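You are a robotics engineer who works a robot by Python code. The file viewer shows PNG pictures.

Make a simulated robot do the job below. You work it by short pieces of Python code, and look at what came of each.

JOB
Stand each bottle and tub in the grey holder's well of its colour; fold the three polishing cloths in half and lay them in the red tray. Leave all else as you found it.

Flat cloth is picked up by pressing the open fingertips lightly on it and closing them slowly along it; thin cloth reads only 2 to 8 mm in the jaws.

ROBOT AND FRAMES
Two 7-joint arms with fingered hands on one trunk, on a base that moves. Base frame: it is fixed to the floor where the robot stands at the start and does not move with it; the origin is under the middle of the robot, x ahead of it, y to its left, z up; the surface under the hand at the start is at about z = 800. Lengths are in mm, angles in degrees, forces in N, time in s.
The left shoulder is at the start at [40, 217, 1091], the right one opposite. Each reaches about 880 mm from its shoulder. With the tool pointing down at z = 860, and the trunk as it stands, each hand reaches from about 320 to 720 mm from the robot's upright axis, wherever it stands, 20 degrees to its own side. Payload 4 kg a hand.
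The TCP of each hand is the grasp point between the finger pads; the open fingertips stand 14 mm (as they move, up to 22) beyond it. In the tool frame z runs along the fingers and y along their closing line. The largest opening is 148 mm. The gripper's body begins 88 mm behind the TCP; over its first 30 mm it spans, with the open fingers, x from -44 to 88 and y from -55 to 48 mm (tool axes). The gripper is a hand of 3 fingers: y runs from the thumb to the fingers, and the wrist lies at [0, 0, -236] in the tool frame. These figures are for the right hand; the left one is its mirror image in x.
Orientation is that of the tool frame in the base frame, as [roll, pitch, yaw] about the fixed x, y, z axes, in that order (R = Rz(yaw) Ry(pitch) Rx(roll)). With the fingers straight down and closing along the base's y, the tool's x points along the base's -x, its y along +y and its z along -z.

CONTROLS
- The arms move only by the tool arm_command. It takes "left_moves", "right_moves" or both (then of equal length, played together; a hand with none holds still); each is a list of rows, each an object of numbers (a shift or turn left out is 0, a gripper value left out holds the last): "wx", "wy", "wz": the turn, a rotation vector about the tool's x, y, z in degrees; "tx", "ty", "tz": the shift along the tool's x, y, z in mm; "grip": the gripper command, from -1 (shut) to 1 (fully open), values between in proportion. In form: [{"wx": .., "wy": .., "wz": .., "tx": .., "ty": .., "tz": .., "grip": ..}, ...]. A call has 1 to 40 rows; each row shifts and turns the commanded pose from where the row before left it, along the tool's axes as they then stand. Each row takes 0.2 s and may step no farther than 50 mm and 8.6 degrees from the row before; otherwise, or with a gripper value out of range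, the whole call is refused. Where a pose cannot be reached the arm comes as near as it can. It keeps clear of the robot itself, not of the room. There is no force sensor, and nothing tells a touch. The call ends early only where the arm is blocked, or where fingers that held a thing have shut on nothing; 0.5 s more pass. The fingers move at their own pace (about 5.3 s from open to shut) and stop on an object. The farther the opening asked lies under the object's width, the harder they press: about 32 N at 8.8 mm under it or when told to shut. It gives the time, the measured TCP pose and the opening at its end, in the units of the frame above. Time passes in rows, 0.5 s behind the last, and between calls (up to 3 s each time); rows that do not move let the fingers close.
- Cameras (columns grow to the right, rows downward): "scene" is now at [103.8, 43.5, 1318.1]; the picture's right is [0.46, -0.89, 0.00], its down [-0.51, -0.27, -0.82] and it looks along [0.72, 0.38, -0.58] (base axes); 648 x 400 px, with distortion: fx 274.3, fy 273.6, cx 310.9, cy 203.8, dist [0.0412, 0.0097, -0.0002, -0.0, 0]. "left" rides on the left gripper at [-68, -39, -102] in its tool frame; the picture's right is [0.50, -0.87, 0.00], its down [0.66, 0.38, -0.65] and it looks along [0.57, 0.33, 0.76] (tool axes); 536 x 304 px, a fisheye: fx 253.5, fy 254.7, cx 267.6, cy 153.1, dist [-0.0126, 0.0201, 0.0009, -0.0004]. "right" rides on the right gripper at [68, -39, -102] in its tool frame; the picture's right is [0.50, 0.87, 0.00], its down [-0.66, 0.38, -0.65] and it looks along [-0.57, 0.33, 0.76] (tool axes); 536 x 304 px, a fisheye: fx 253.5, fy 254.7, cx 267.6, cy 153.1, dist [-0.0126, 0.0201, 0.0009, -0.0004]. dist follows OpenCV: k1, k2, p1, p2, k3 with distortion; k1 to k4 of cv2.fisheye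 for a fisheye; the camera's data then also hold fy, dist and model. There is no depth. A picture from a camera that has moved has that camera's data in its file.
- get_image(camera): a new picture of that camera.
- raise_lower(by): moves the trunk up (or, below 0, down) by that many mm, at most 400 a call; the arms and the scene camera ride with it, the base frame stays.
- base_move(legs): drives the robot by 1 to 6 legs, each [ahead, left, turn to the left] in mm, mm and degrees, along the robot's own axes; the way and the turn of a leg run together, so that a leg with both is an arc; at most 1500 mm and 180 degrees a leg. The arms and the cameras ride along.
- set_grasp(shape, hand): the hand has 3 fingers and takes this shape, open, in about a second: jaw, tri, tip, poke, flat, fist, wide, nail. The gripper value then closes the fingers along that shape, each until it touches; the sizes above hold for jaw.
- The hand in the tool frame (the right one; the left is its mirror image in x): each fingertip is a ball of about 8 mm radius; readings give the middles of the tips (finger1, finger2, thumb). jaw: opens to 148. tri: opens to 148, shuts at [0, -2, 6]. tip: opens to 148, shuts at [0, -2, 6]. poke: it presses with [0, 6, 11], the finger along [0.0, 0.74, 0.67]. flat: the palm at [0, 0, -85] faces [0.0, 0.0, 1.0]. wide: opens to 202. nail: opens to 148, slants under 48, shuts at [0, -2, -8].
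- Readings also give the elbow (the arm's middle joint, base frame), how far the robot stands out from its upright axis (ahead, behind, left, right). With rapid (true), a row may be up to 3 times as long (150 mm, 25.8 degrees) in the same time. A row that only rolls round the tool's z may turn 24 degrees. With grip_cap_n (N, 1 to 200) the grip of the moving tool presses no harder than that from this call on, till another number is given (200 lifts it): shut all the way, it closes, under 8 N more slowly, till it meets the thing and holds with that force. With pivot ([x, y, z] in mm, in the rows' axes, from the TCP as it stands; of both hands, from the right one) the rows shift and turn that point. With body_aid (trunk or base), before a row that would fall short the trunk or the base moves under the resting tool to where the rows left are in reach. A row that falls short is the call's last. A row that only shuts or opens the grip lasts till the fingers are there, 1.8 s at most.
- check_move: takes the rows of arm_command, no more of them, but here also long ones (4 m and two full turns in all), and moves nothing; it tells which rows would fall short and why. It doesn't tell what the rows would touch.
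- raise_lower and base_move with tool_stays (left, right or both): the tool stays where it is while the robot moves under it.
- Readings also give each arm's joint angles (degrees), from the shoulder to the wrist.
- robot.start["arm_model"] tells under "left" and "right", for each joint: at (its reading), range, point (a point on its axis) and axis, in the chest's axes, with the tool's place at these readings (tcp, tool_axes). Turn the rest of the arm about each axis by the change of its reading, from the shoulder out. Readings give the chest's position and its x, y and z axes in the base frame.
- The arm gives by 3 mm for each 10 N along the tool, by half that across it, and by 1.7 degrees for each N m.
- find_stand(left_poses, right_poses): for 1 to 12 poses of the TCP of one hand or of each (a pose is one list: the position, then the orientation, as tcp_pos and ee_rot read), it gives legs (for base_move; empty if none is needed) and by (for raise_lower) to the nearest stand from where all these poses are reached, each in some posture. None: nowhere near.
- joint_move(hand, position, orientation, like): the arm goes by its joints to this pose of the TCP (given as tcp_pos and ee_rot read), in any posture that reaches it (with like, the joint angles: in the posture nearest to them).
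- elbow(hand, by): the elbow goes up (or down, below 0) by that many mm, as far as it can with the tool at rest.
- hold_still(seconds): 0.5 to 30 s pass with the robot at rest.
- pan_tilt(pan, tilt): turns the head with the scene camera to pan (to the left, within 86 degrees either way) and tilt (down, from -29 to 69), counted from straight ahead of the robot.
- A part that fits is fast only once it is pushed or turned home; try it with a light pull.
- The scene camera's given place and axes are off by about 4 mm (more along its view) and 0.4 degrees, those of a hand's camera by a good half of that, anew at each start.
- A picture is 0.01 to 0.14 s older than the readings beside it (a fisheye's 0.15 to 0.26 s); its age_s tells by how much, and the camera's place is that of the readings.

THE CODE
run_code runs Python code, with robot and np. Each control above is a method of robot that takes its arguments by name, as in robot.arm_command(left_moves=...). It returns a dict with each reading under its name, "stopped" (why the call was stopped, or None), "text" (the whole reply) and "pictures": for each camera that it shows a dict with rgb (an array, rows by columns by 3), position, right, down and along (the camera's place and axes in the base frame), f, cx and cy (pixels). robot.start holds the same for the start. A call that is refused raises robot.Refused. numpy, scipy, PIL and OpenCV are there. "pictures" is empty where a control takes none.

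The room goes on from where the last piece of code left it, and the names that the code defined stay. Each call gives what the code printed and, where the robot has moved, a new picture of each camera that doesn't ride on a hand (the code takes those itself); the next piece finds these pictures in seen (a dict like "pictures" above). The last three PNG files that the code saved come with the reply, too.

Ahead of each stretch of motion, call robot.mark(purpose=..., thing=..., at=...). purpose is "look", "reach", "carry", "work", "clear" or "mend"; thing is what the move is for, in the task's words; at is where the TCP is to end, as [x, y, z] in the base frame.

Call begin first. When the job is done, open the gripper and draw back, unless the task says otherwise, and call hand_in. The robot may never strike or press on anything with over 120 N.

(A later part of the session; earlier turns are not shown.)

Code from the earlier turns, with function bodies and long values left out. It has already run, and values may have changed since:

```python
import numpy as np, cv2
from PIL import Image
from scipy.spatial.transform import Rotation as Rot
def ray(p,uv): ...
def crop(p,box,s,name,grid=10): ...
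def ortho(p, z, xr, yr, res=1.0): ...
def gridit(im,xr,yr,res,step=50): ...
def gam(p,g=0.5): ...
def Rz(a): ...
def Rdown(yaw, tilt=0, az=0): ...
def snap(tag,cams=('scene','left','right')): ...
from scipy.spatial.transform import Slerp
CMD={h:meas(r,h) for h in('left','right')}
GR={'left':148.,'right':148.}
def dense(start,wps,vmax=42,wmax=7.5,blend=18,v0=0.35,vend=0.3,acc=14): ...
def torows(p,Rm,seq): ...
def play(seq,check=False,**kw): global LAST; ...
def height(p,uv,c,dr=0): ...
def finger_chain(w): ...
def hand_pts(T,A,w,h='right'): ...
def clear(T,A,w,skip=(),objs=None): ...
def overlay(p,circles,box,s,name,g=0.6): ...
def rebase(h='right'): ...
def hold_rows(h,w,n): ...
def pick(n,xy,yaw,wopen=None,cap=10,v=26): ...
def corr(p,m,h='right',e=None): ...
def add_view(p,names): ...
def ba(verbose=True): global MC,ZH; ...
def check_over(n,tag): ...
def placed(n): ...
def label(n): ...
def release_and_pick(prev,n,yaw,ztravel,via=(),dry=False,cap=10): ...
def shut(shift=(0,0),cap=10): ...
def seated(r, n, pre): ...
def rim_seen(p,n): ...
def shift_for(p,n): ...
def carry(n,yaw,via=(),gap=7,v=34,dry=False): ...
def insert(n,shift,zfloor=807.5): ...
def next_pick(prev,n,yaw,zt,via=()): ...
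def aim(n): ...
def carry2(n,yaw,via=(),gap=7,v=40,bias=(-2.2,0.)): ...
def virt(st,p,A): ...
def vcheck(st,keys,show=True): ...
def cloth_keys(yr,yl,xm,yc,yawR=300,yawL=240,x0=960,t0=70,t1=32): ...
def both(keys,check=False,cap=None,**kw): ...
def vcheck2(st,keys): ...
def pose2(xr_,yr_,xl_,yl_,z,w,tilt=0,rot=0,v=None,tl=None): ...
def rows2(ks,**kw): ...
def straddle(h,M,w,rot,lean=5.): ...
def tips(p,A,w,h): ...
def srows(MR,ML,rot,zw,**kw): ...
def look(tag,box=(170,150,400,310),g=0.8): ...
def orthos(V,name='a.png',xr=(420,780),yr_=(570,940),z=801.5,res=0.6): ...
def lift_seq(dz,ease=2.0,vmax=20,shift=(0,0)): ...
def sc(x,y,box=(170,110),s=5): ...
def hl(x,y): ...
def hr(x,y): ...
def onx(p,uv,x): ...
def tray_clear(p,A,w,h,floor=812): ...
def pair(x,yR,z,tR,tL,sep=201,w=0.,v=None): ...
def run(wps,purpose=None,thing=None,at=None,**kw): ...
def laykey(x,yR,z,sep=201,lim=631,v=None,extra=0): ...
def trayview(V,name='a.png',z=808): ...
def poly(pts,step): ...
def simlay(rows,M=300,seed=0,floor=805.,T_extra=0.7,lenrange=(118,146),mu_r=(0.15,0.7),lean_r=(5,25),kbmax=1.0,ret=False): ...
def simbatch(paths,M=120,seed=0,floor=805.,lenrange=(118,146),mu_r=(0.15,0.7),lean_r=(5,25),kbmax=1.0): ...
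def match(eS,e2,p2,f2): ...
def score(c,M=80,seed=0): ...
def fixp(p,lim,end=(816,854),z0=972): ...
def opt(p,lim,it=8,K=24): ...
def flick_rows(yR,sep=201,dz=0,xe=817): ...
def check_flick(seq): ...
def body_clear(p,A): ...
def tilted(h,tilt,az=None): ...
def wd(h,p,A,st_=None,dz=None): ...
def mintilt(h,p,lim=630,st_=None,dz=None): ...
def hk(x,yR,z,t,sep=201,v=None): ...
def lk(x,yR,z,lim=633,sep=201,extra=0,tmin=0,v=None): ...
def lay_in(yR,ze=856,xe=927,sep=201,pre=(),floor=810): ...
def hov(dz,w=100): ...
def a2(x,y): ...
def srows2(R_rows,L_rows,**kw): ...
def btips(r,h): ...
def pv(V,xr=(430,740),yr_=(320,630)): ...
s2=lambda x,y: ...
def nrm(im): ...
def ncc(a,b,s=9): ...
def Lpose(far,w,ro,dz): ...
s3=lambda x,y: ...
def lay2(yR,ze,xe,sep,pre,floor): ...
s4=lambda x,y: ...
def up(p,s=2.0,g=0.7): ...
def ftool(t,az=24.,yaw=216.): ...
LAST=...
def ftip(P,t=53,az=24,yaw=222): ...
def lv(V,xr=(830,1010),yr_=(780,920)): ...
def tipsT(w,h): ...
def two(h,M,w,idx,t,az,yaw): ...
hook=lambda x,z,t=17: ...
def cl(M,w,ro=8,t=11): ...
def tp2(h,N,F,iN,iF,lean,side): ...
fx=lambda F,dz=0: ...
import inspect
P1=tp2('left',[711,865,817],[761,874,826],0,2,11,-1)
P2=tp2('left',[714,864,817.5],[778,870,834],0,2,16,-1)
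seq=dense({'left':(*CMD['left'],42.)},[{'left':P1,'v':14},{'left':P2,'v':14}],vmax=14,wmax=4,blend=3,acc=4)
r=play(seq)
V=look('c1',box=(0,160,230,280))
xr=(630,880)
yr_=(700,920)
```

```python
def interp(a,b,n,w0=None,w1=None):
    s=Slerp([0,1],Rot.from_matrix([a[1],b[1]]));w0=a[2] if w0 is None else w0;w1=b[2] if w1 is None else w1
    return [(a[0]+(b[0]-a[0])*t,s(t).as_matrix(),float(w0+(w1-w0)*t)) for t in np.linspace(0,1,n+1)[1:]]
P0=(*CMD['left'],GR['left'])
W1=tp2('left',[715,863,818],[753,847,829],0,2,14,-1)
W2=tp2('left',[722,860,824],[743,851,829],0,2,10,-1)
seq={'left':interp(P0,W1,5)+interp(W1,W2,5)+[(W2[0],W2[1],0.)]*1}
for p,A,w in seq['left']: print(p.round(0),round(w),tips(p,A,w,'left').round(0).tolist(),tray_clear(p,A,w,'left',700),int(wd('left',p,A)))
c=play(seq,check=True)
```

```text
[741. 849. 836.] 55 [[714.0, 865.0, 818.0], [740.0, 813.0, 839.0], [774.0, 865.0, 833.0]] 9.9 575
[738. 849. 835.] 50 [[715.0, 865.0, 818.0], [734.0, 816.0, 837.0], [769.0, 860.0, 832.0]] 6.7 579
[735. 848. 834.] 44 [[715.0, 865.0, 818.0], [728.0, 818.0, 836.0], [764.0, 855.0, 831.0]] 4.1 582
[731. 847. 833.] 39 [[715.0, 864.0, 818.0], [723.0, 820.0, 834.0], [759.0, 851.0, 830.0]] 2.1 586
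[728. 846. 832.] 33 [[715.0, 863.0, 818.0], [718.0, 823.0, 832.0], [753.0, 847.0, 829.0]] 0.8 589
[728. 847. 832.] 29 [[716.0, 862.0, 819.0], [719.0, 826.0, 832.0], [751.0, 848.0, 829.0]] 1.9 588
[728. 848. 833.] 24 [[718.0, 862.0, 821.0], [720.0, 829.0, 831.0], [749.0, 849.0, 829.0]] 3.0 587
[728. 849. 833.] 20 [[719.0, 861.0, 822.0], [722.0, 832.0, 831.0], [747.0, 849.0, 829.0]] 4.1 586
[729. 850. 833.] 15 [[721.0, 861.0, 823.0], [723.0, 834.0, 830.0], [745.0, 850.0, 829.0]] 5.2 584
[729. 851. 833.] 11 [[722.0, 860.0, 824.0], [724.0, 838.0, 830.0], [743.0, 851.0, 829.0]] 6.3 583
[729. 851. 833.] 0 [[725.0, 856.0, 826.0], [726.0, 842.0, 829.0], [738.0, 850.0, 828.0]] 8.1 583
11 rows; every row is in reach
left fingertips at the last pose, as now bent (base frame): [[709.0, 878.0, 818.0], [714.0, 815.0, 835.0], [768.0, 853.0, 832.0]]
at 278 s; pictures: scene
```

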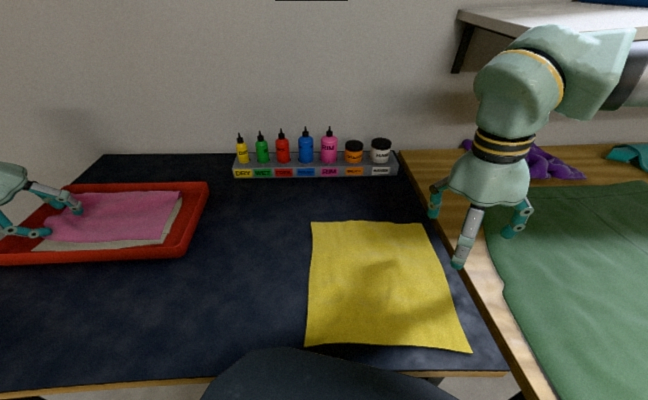

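```python
robot.mark(purpose='mend',thing='pink polishing cloth',at=W2[0].round().tolist())
r=play(seq,grip_cap_n=25);print(btips(r,'left'))
V=look('c2',box=(0,160,230,280))
```

```text
t 281.3 11 rows left at [728.9 850.1 834.2] off [ 0.  -0.8  0.8] ang [-0.   0.1 -0.1] w 17.5 q [92, 82, -83, 64, -115, 112, -33] elb [423.0, 859.0, 1027.0] chest [168.7, 333.2, 1020.1]
[[725.3, 855.4, 830.4], [725.5, 842.1, 835.2], [741.5, 850.6, 832.4]]
at 281 s; pictures: scene, b.png, a.png
```

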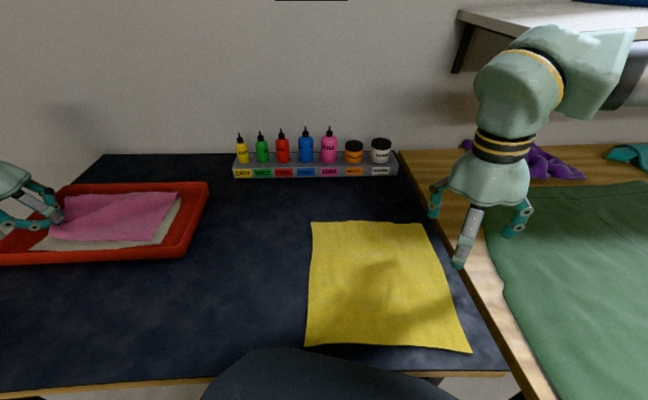

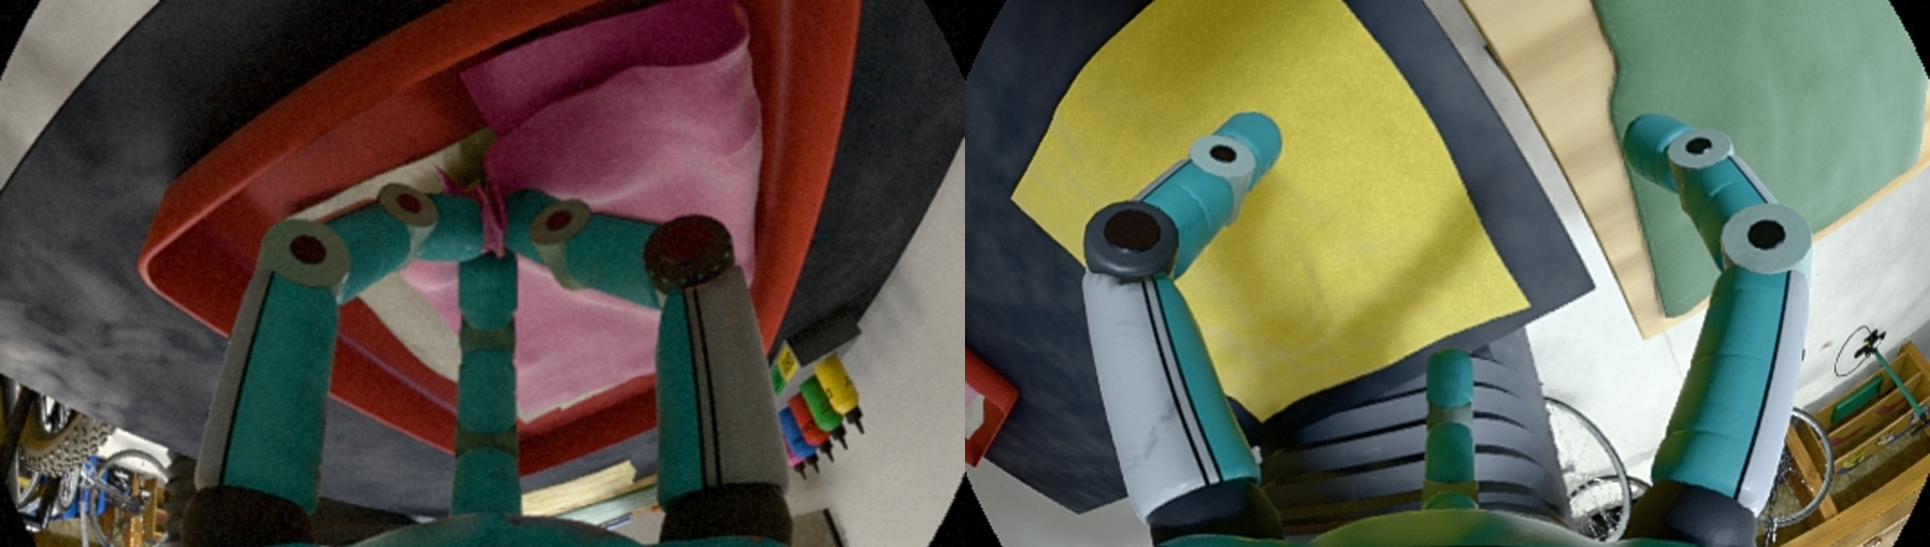

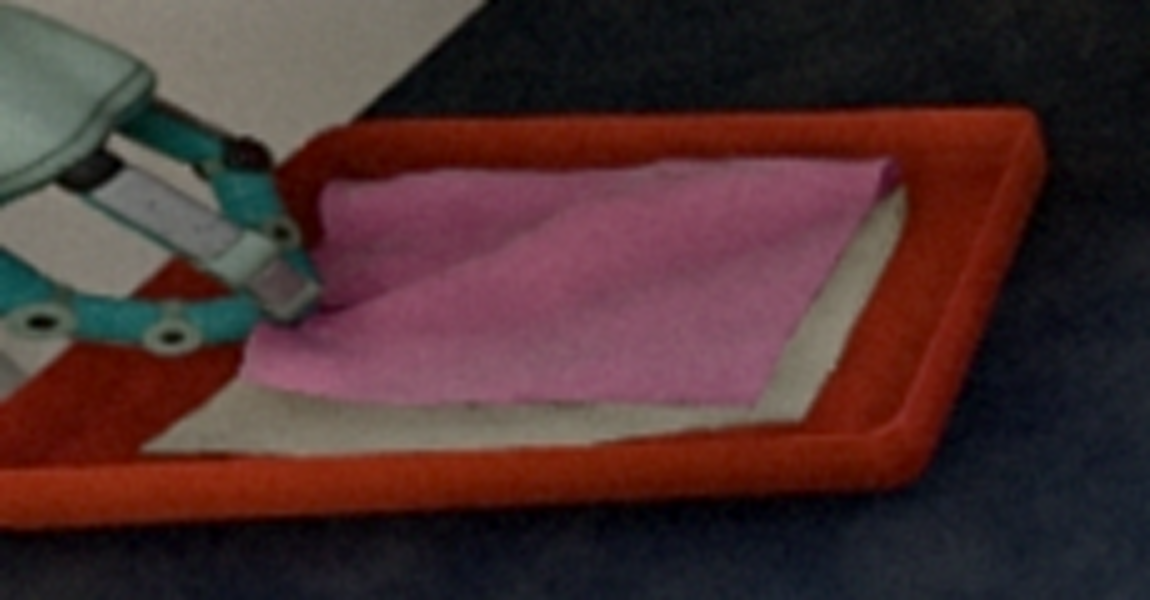

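```python
crop(gam(V[1],0.5),(200,50,340,170),9,'b.png',20)
```

```text
at 281 s; pictures: b.png
```

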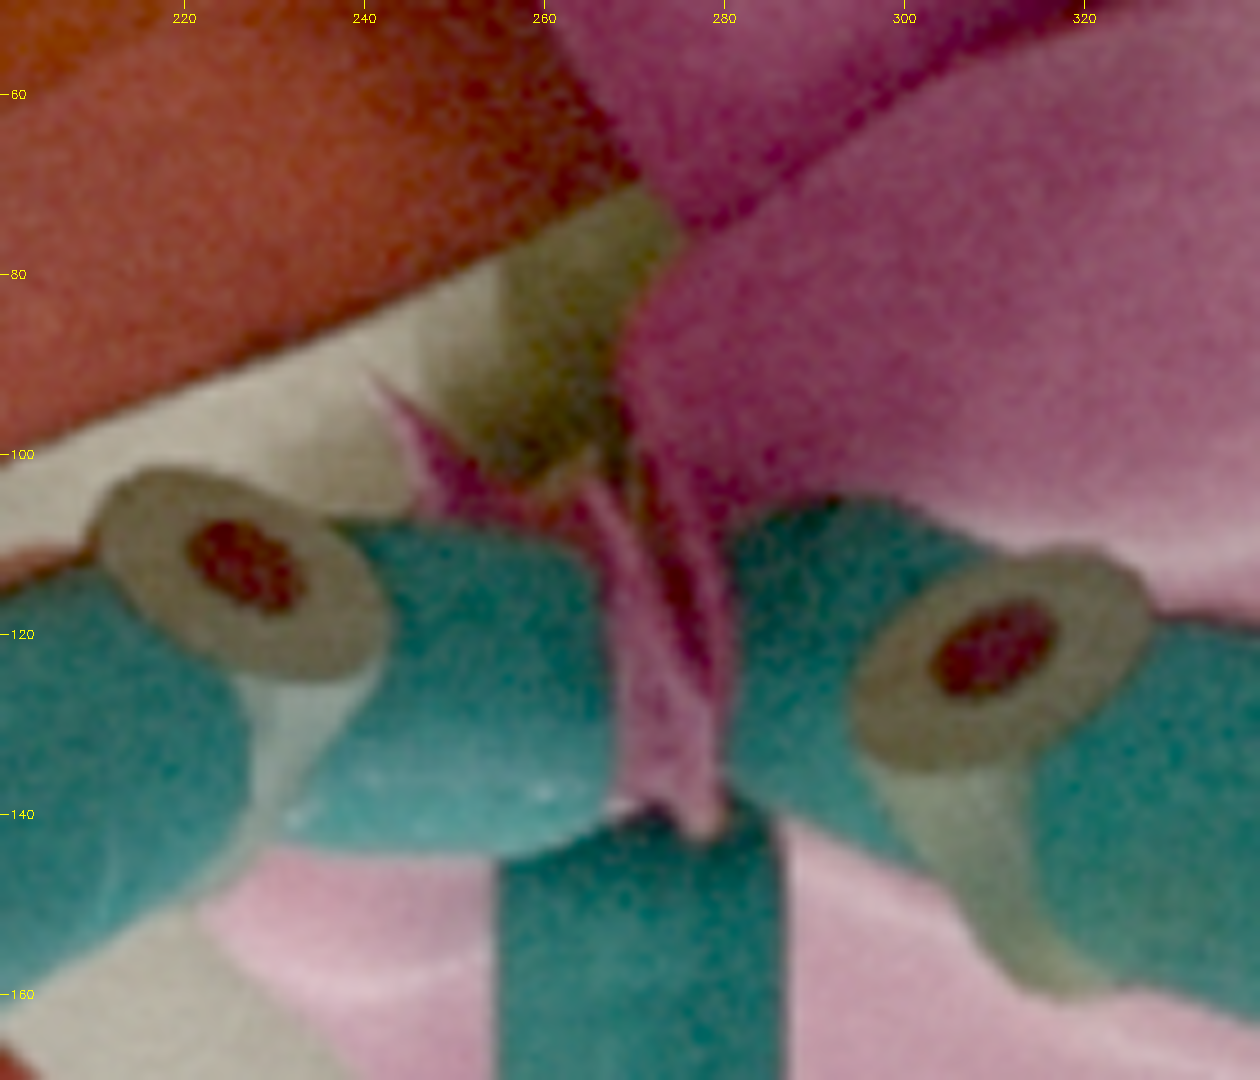

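```python
p0,A0=CMD['left']
seq=dense({'left':(p0,A0,0.)},[{'left':(p0+[8,-8,60],A0,0.)}],vmax=16,acc=4)
robot.mark(purpose='mend',thing='pink polishing cloth',at=(p0+[8,-8,60]).round().tolist())
r=play(seq)
V=look('c3',box=(0,130,230,280))
```

```text
t 283.2 7 rows left at [736.8 841.7 894.1] off [-0.1 -1.2  0.7] ang [-0.   0.2 -0.1] w 17.5 q [102, 78, -83, 61, -126, 125, -39] elb [440.0, 848.9, 1046.0] chest [168.8, 333.2, 1020.0]
at 283 s; pictures: scene, b.png, a.png
```

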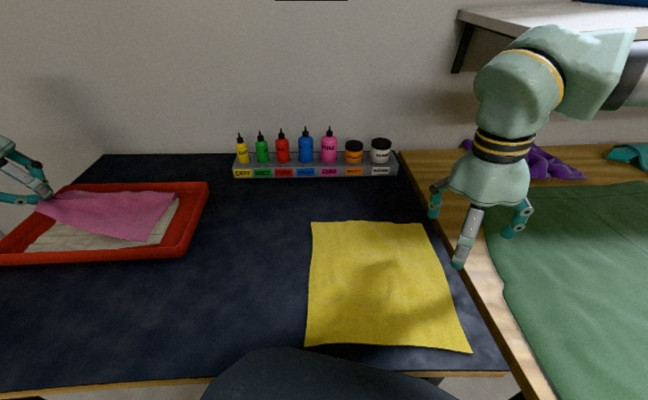

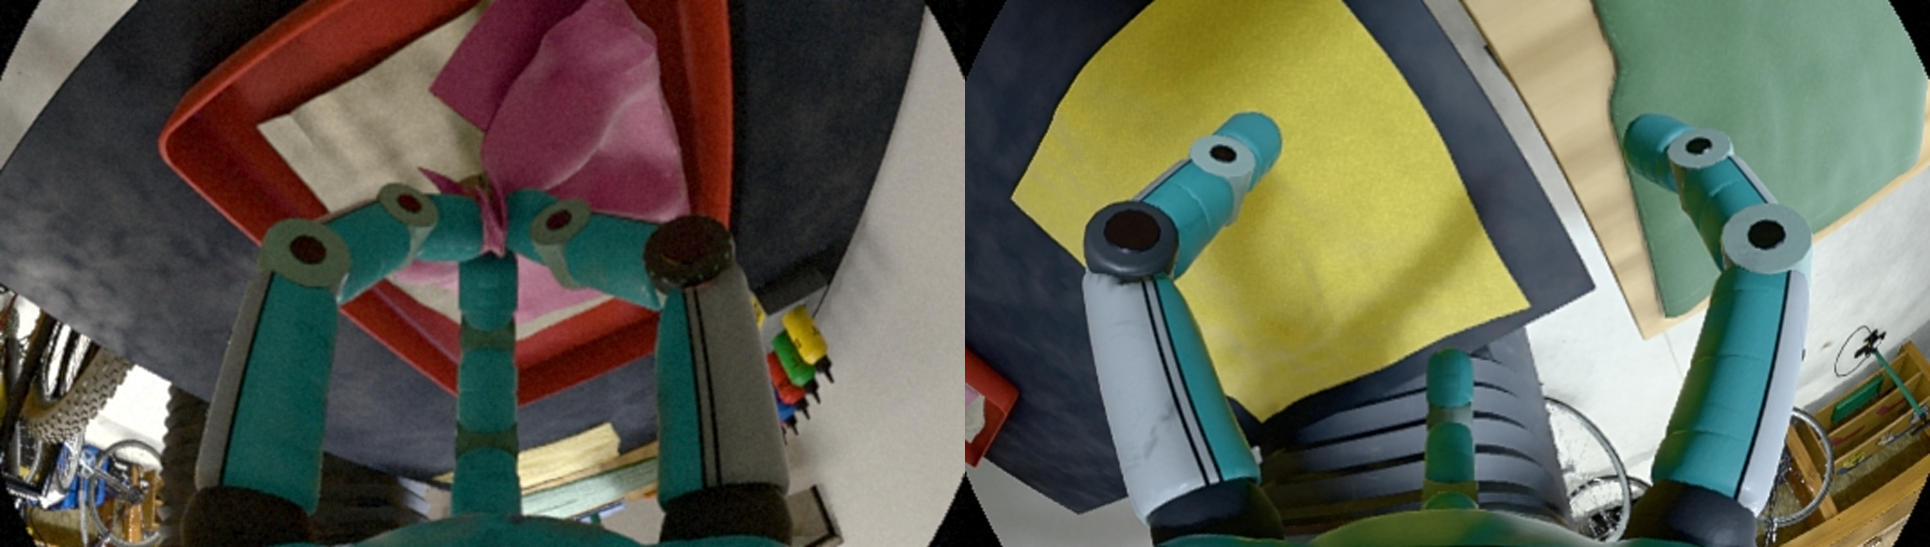

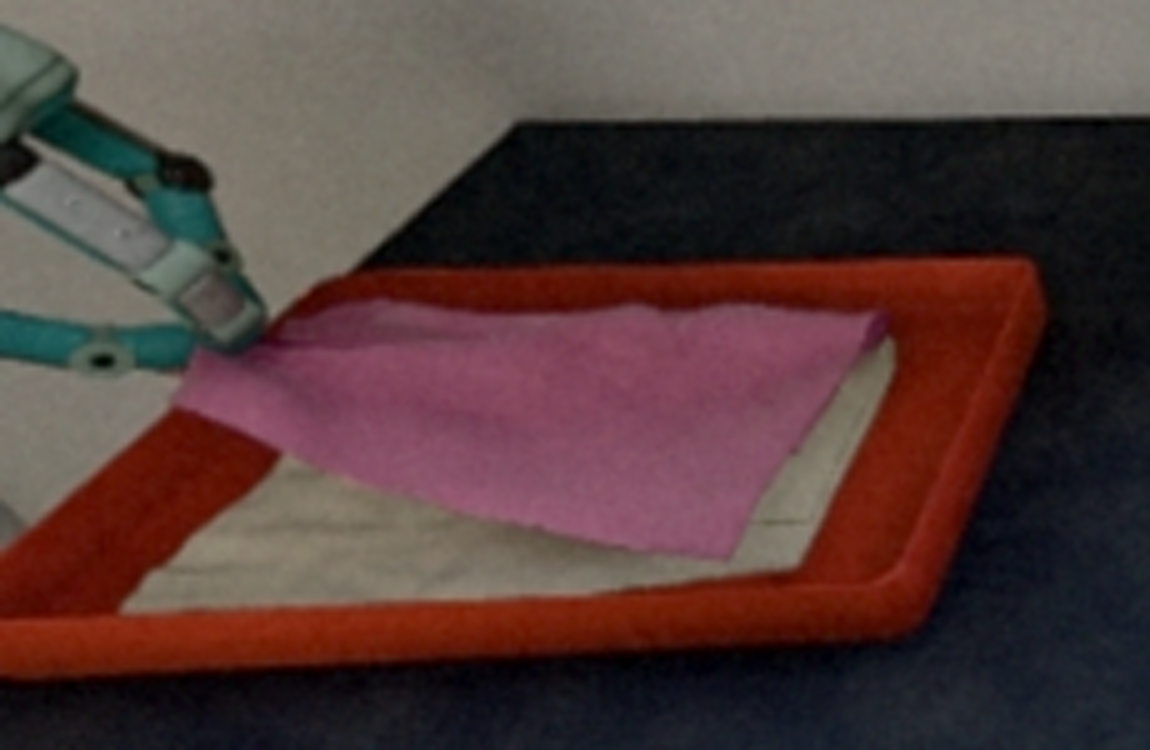

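```python
xr=(630,880);yr_=(560,920)
im=np.vstack([gridit(ortho(gam(p,g),807,xr,yr_,0.3),xr,yr_,0.3,25) for p,g in ((V[0],0.8),(V[1],0.7))]);Image.fromarray(im).save('c.png')
def TT(yaw,t,az): return Rdown(yaw,t,az)
p0,A0=CMD['left'];print(Rot.from_matrix(A0).as_euler('xyz',degrees=True),A0.round(2))
wps=[{'left':(np.array([770,800,1000.]),TT(275,38,5),0.),'v':24},{'left':(np.array([765,745,1105.]),TT(275,55,5),0.),'v':24},{'left':(np.array([715,700,1200.]),TT(275,68,5),0.),'v':24}]
seq=dense({'left':(p0,A0,0.)},wps,vmax=24,wmax=5,blend=15,acc=4)
print([int(wd('left',p,A)) for p,A,w in seq['left']],wd('left',*seq['left'][-1][:2],st_=(164,330,15)))
c=play(seq,check=True)
print(robot.start['arm_model']['left'])
```

```text
[-174.04644445  -14.70244777  -85.0514943 ] [[ 0.08 -0.99  0.13]
 [-0.96 -0.11 -0.24]
 [ 0.25 -0.1  -0.96]]
[588, 581, 571, 559, 545, 529, 514, 499, 485, 473, 462, 453, 444, 436, 427, 418, 410, 404, 400, 396, 394, 392, 391] 461.074208877895
23 rows; every row is in reach
left fingertips at the last pose, as now bent (base frame): [[715.0, 706.0, 1197.0], [715.0, 691.0, 1197.0], [722.0, 700.0, 1211.0]]
{'at': [-2.28, 130.46, 10.38, 114.83, -78.86, 94.98, -92.93], 'range': [[-66.0, 170.0], [-23.0, 147.0], [-147.0, 147.0], [2.0, 144.0], [-164.0, 164.0], [-164.0, 164.0], [-172.0, 172.0]], 'point': [[36.1, 144.4, 1.2], [36.1, 214.6, 1.3], [38.7, 297.8, 72.6], [74.4, 488.5, 241.8], [166.3, 469.9, 244.7], [333.8, 389.6, 210.5], [334.1, 389.7, 155.5]], 'axis': [[0.0, -1.0, -0.0018], [0.9993, 0.0001, -0.0363], [-0.0235, -0.7596, -0.6499], [0.153, 0.6397, -0.7532], [-0.8868, 0.4253, 0.1811], [-0.0473, 0.8637, 0.5018], [-0.0055, -0.0022, 1.0]], 'slides': [False, False, False, False, False, False, False], 'tcp': [335.1, 390.1, -25.2], 'tool_axes': [[-1.0, -0.0003,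 -0.0055], [-0.0003, 1.0, 0.0022], [0.0055, 0.0022, -1.0]]}
at 283 s; pictures: scene, c.png
```

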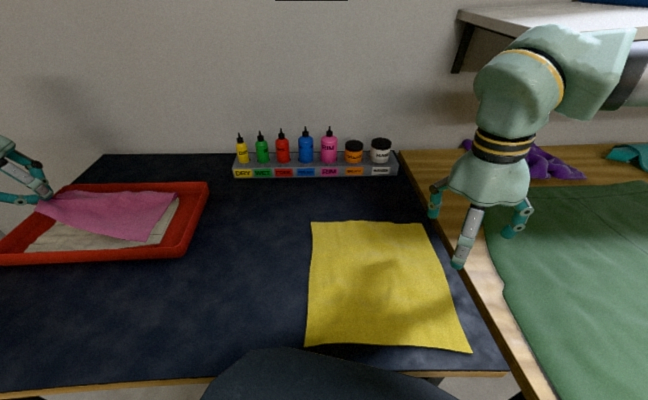

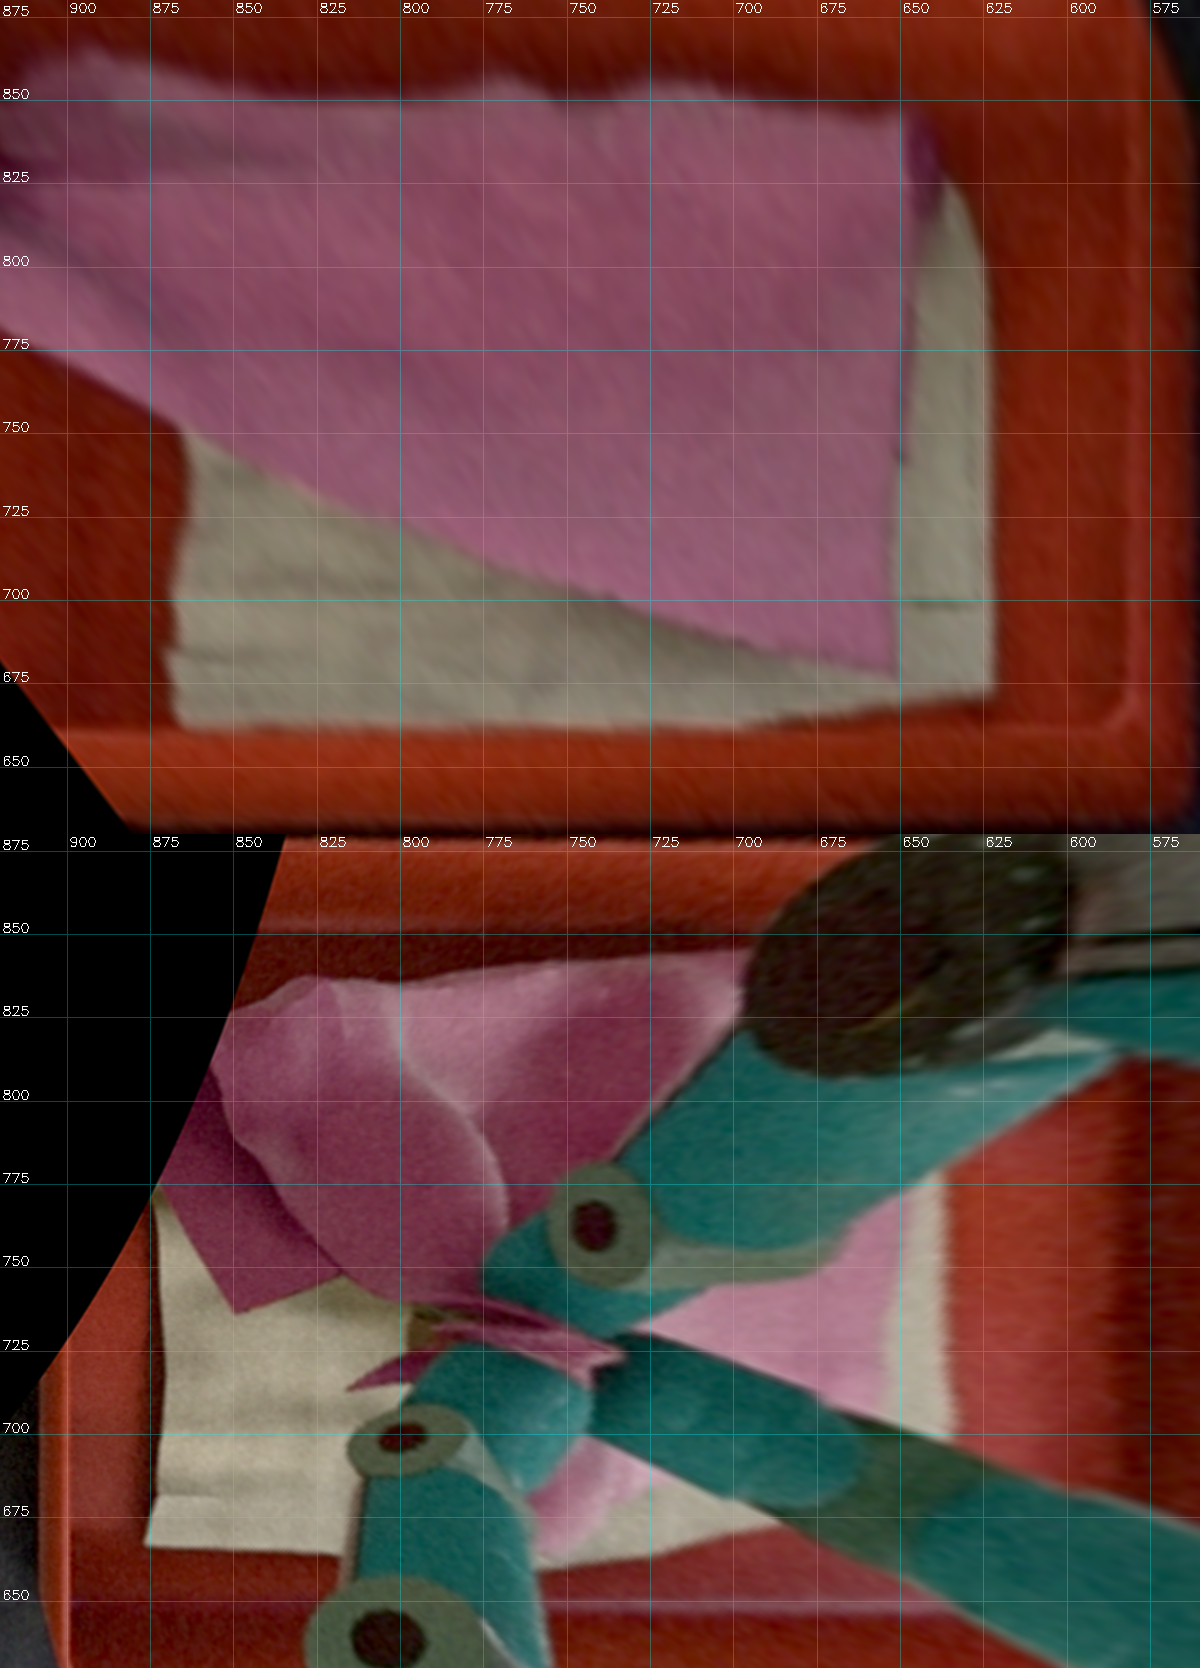

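```python
robot.mark(purpose='mend',thing='pink polishing cloth',at=[715,700,1200])
r=play(seq)
V=look('c4',box=(0,0,260,280))
```

```text
t 288.1 23 rows left at [ 714.9  698.5 1200.7] off [-0.1 -1.5  0.7] ang [-0.2 -0.   0.1] w 16.8 q [126, 78, -68, 118, -154, 119, 6] elb [418.0, 854.0, 1087.0] chest [168.3, 332.7, 1017.4]
at 288 s; pictures: scene, b.png, a.png
```

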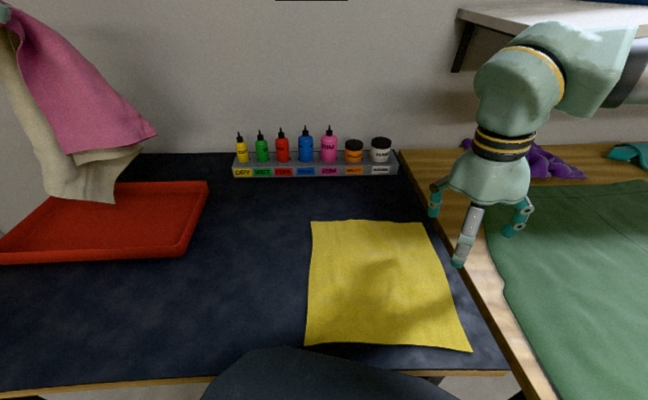

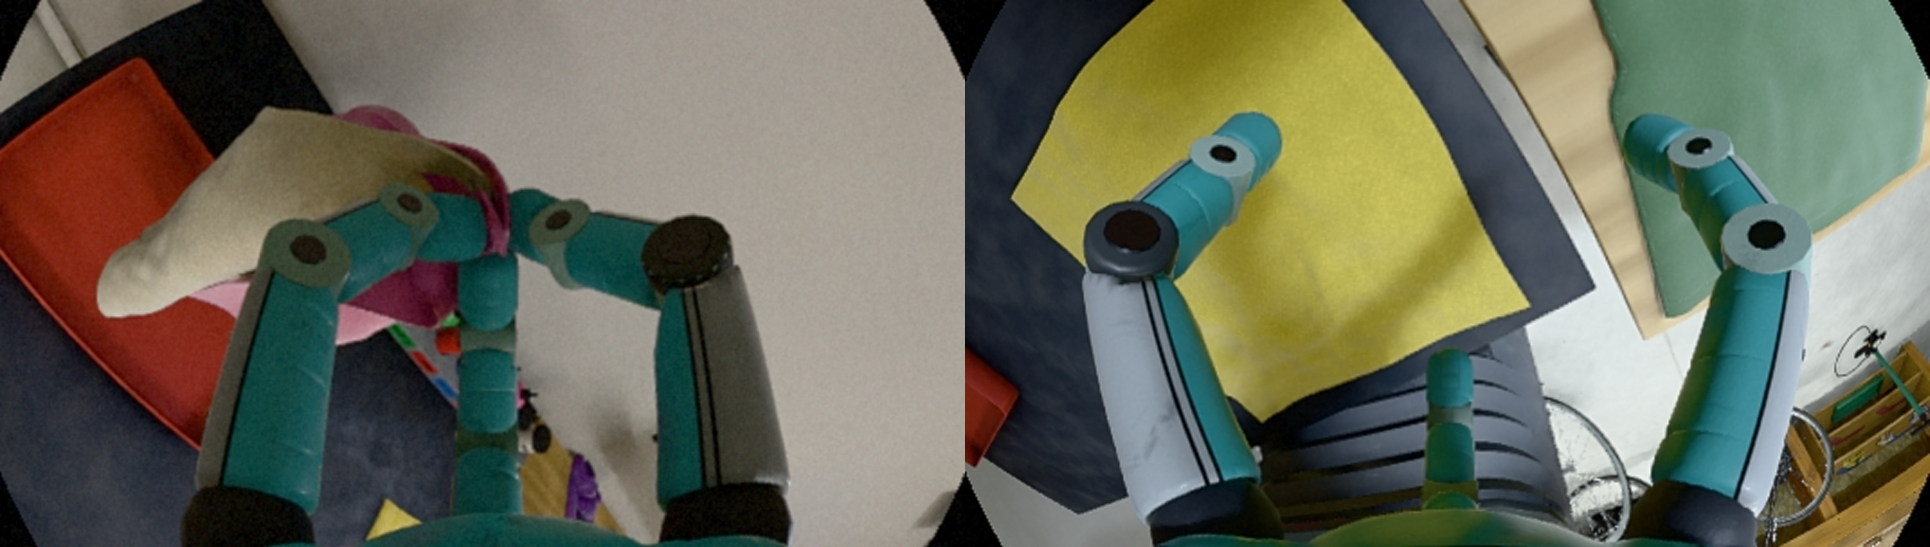

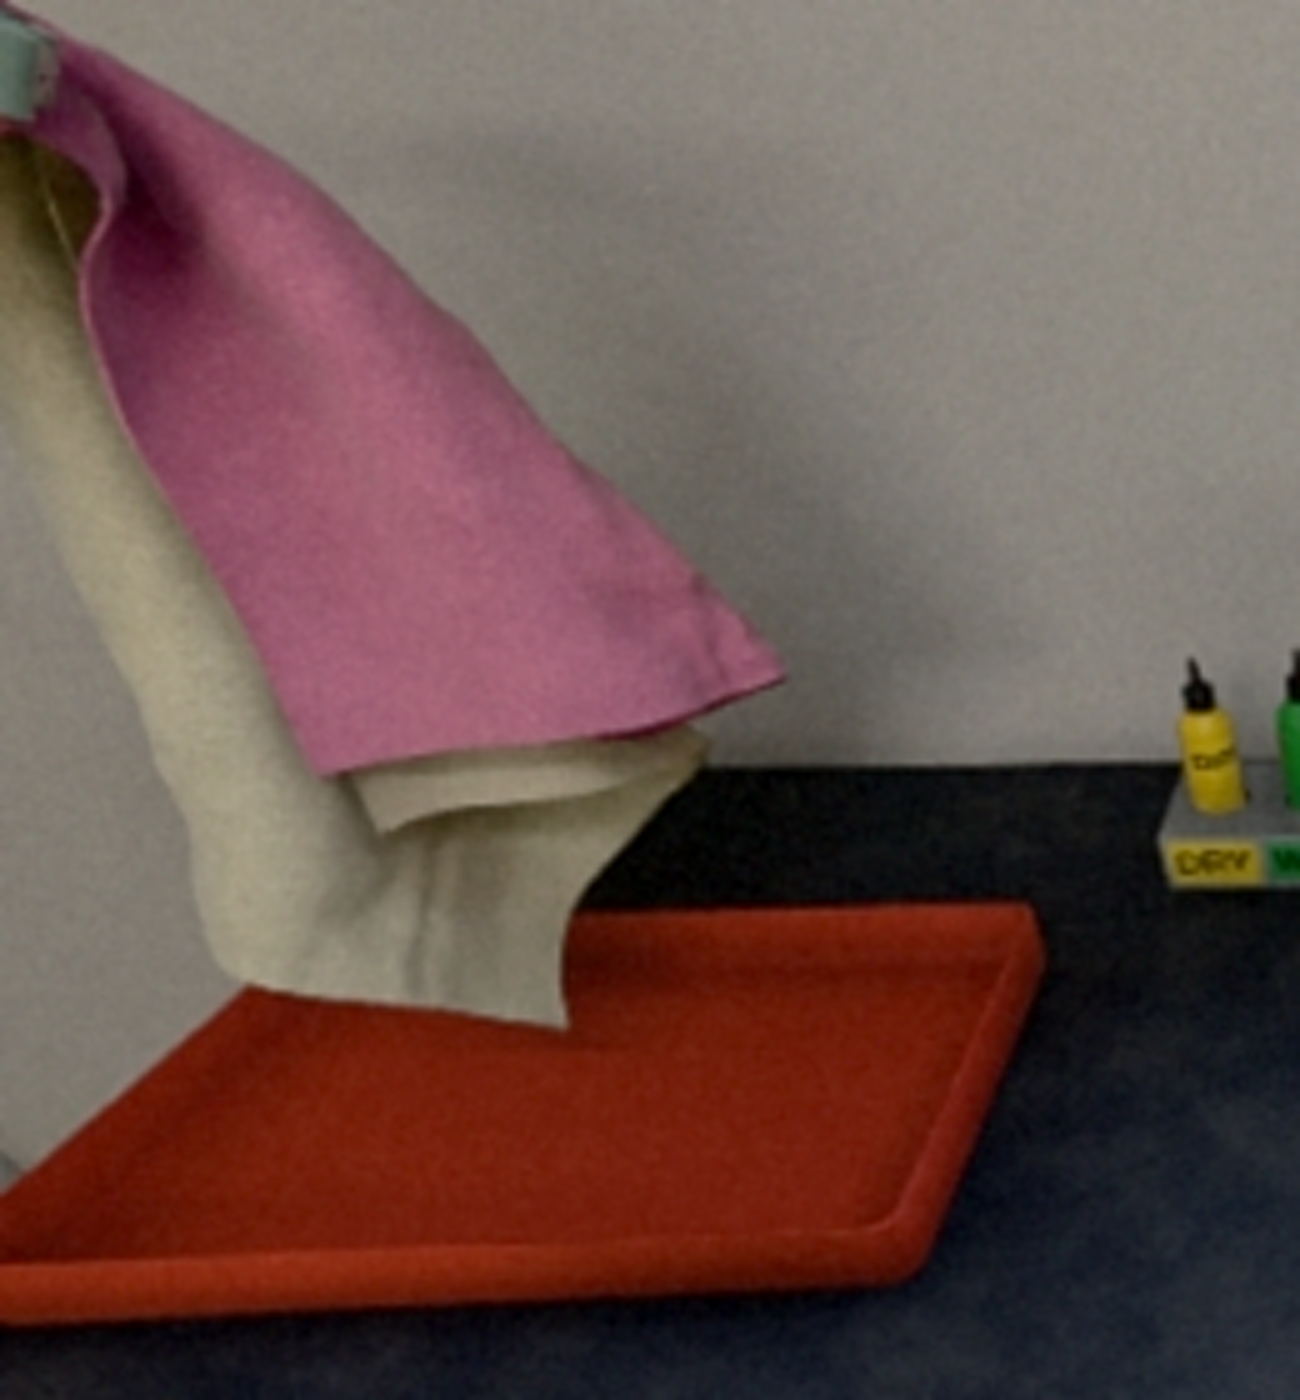

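```python
S,L,R_=V
H=CMD['left'][0];print(S['position'])
def ray_dist(p,uv,H,d):
    o=np.array(p['position']);u=ray(p,np.array(uv,float));u=u/np.linalg.norm(u);b=u@(H-o);c=np.linalg.norm(H-o-b*u)
    if c>d: return [(o+b*u).round(),round(c)]
    s=np.sqrt(d*d-c*c);return [(o+(b-s)*u).round(),(o+(b+s)*u).round(),round(c)]
for n,uv,d in (('pinkB',(64.5,154.5),232),('beigeB',(76.5,166),240),('pink far',(157,135.5),270),('beige low',(113,205.5),345)): print(n,ray_dist(S,uv,H,d))
crop(gam(L,0.6),(30,40,330,220),5,'b.png',20)
crop(gam(R_,0.8),(0,0,536,304),3,'c.png',50)
```

```text
[ 274.4  324.4 1237.3]
pinkB [array([ 557.,  582., 1078.]), array([739., 749., 974.]), 189]
beigeB [array([ 560.,  581., 1061.]), array([721., 726., 961.]), 208]
pink far [array([ 583.,  493., 1087.]), array([831., 628., 967.]), 222]
beige low [array([ 470.,  492., 1076.]), array([735., 719., 856.]), 276]
at 288 s; pictures: b.png, c.png
```

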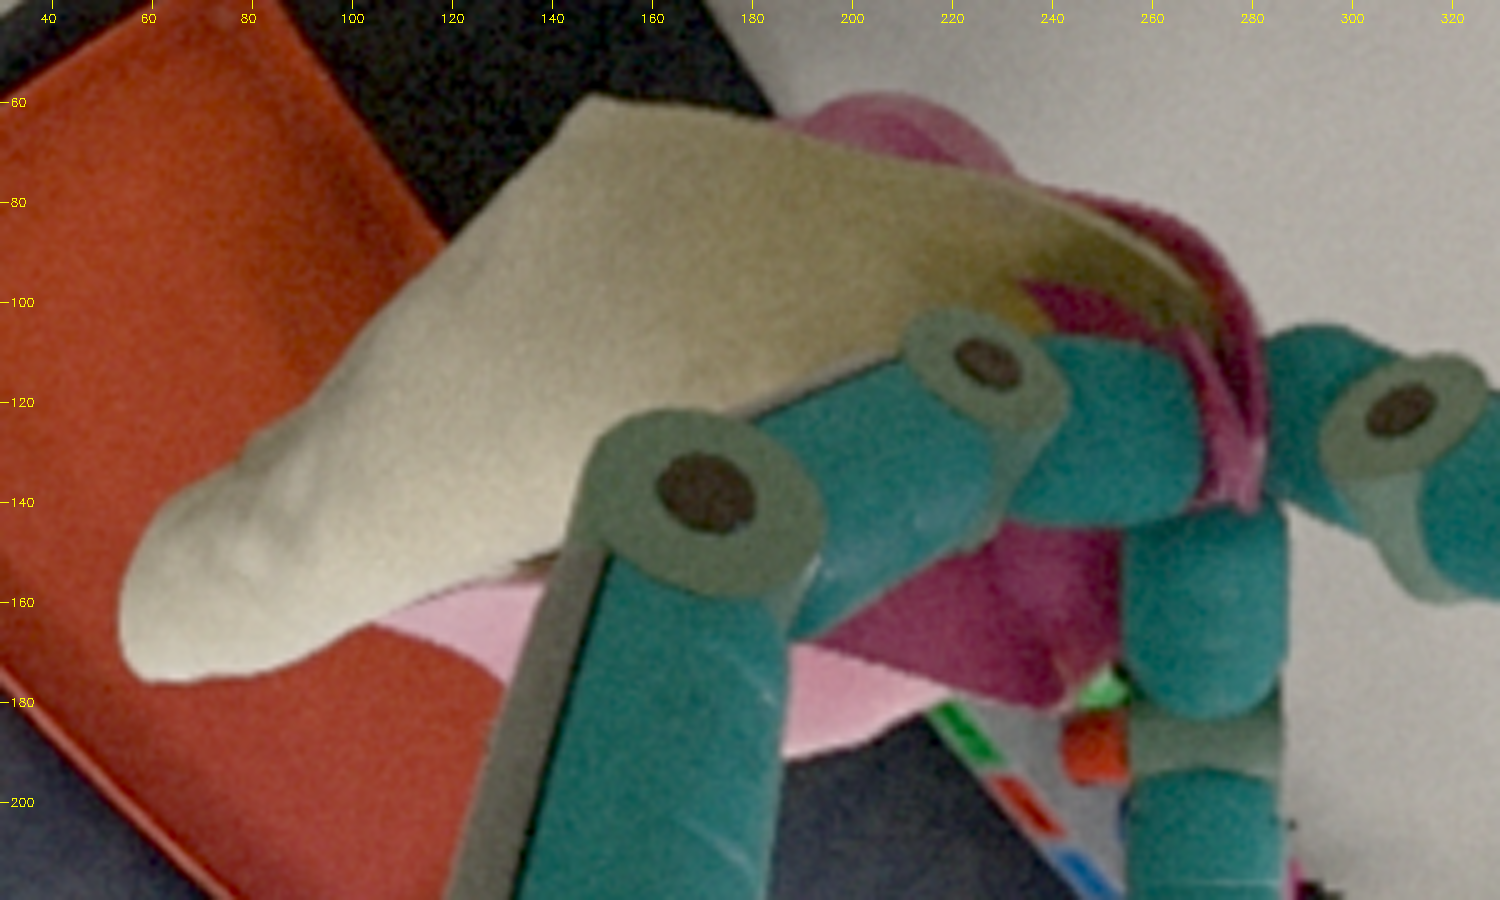

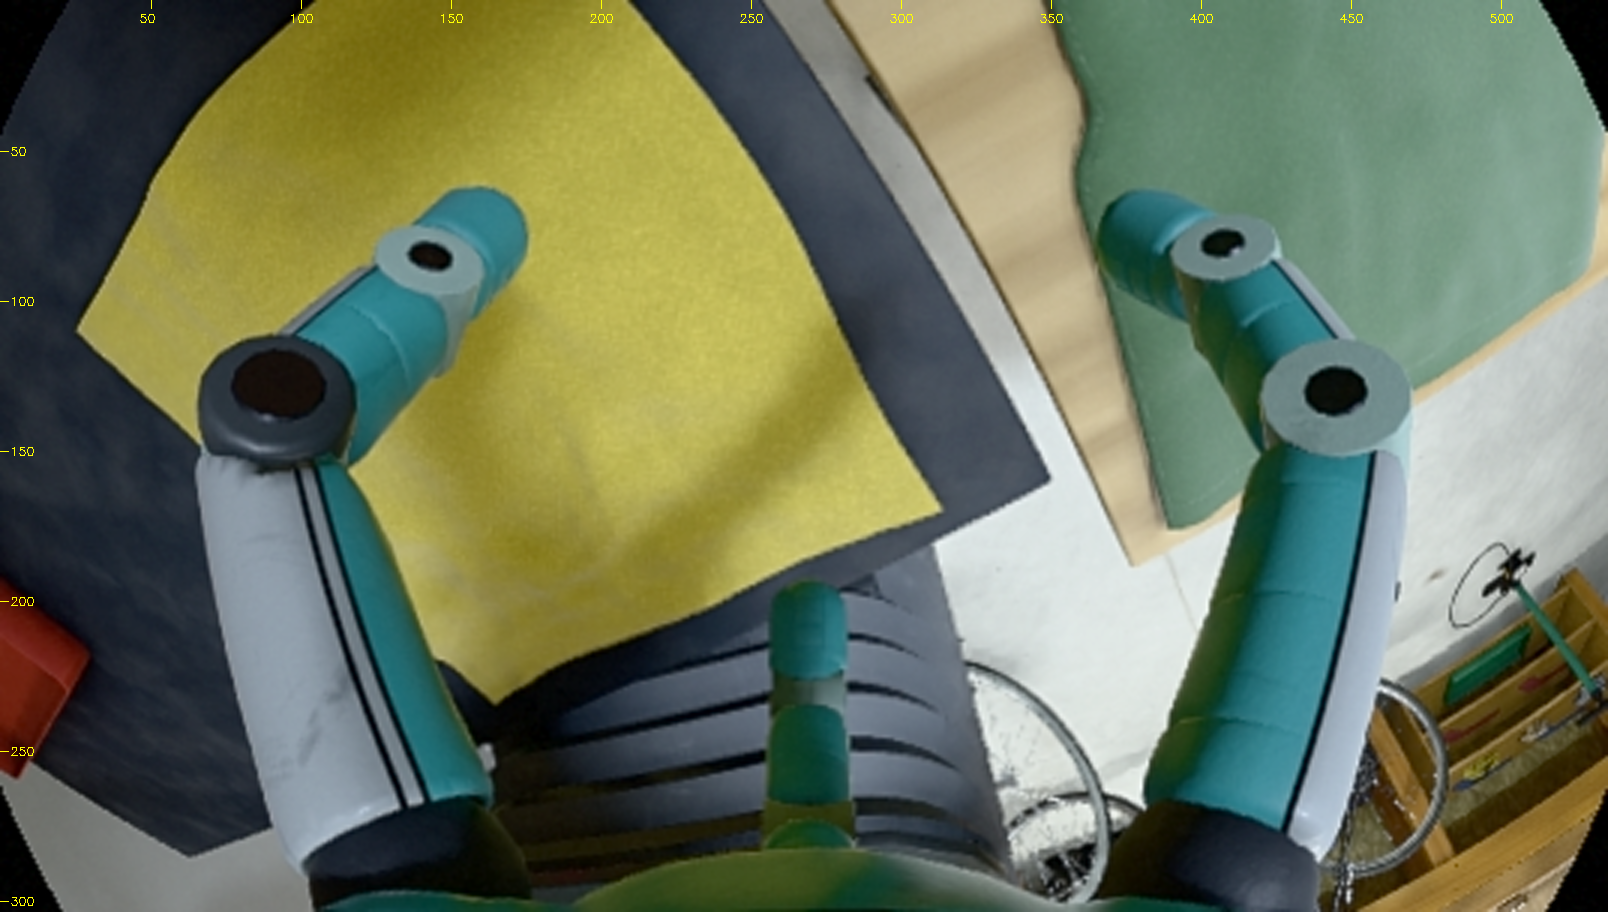

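```python
def AX(z,thumb):
    z=np.array(z,float);z/=np.linalg.norm(z);y=-np.array(thumb,float);y-=z*(y@z);y/=np.linalg.norm(y);return np.c_[np.cross(y,z),y,z]
def dirv(az,el=0): return np.array([np.cos(np.radians(az))*np.cos(np.radians(el)),np.sin(np.radians(az))*np.cos(np.radians(el)),np.sin(np.radians(el))])
HL=np.array([690,470,1300.]);AL=Rz(-25)@CMD['left'][1]
AR=AX(dirv(80,0),dirv(-10,0));PR=np.array([680,340,965.])
wps=[{'left':(np.array([710,640,1270.]),Rz(-6)@CMD['left'][1],0.),'right':(np.array([610,160,950.]),Slerp([0,1],Rot.from_matrix([CMD['right'][1],AR]))(0.35).as_matrix(),100.)},{'left':(HL,AL,0.),'right':(PR,AR,80.)}]
seq=dense({'left':(*CMD['left'],0.),'right':(*CMD['right'],110.)},wps,vmax=26,wmax=6.5,blend=20,acc=3.5)
print(min((hand_pts(p,A,w)[0][:,2]-hand_pts(p,A,w)[1]).min() for p,A,w in seq['right']))
c=play(seq,check=True)
```

```text
867.0000000000001
23 rows; every row is in reach
left fingertips at the last pose, as now bent (base frame): [[692.0, 476.0, 1298.0], [687.0, 462.0, 1297.0], [697.0, 466.0, 1310.0]]
right fingertips at the last pose, as now bent (base frame): [[650.0, 350.0, 911.0], [650.0, 350.0, 1019.0], [742.0, 334.0, 965.0]]
at 290 s; pictures: scene
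```

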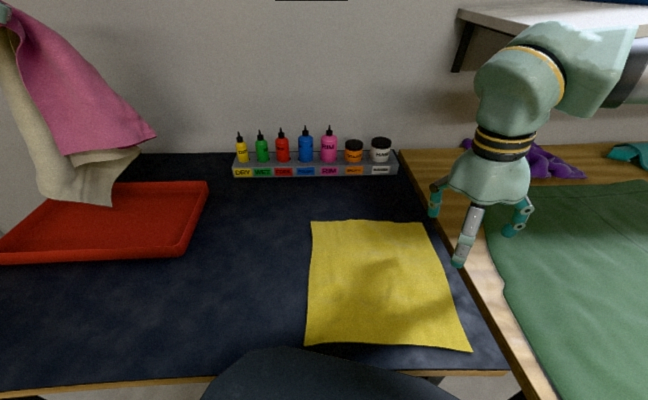

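```python
robot.mark(purpose='mend',thing='beige polishing cloth',at=PR.tolist())
r=play(seq)
def look2(tag,g=0.8):
    S_,L_,R_=snap(tag)
    Image.fromarray(np.hstack([cv2.resize(gam(p,g)['rgb'],None,fx=1.8,fy=1.8,interpolation=cv2.INTER_CUBIC) for p in (L_,R_)])).save('b.png')
    crop(gam(S_,0.85),(0,0,648,400),2.5,'a.png',20);return S_,L_,R_
V=look2('c5')
```

```text
t 295.2 23 rows left at [ 689.6  468.5 1301. ] off [-0.4 -1.5  1. ] ang [-0.3 -0.2  0. ] w 16.8 q [129, 50, -60, 108, -144, 122, 8] elb [504.0, 739.0, 1192.0] chest [168.9, 332.3, 1017.4]
t 295.2 23 rows right at [680.3 339.9 965.2] off [ 0.3 -0.1  0.2] ang [-0.1 -0.  -0.1] w 80.5 q [67, 22, -63, 94, -59, 41, 22] elb [438.0, -76.0, 894.0] chest [168.9, 332.3, 1017.4]
at 295 s; pictures: scene, b.png, a.png
```

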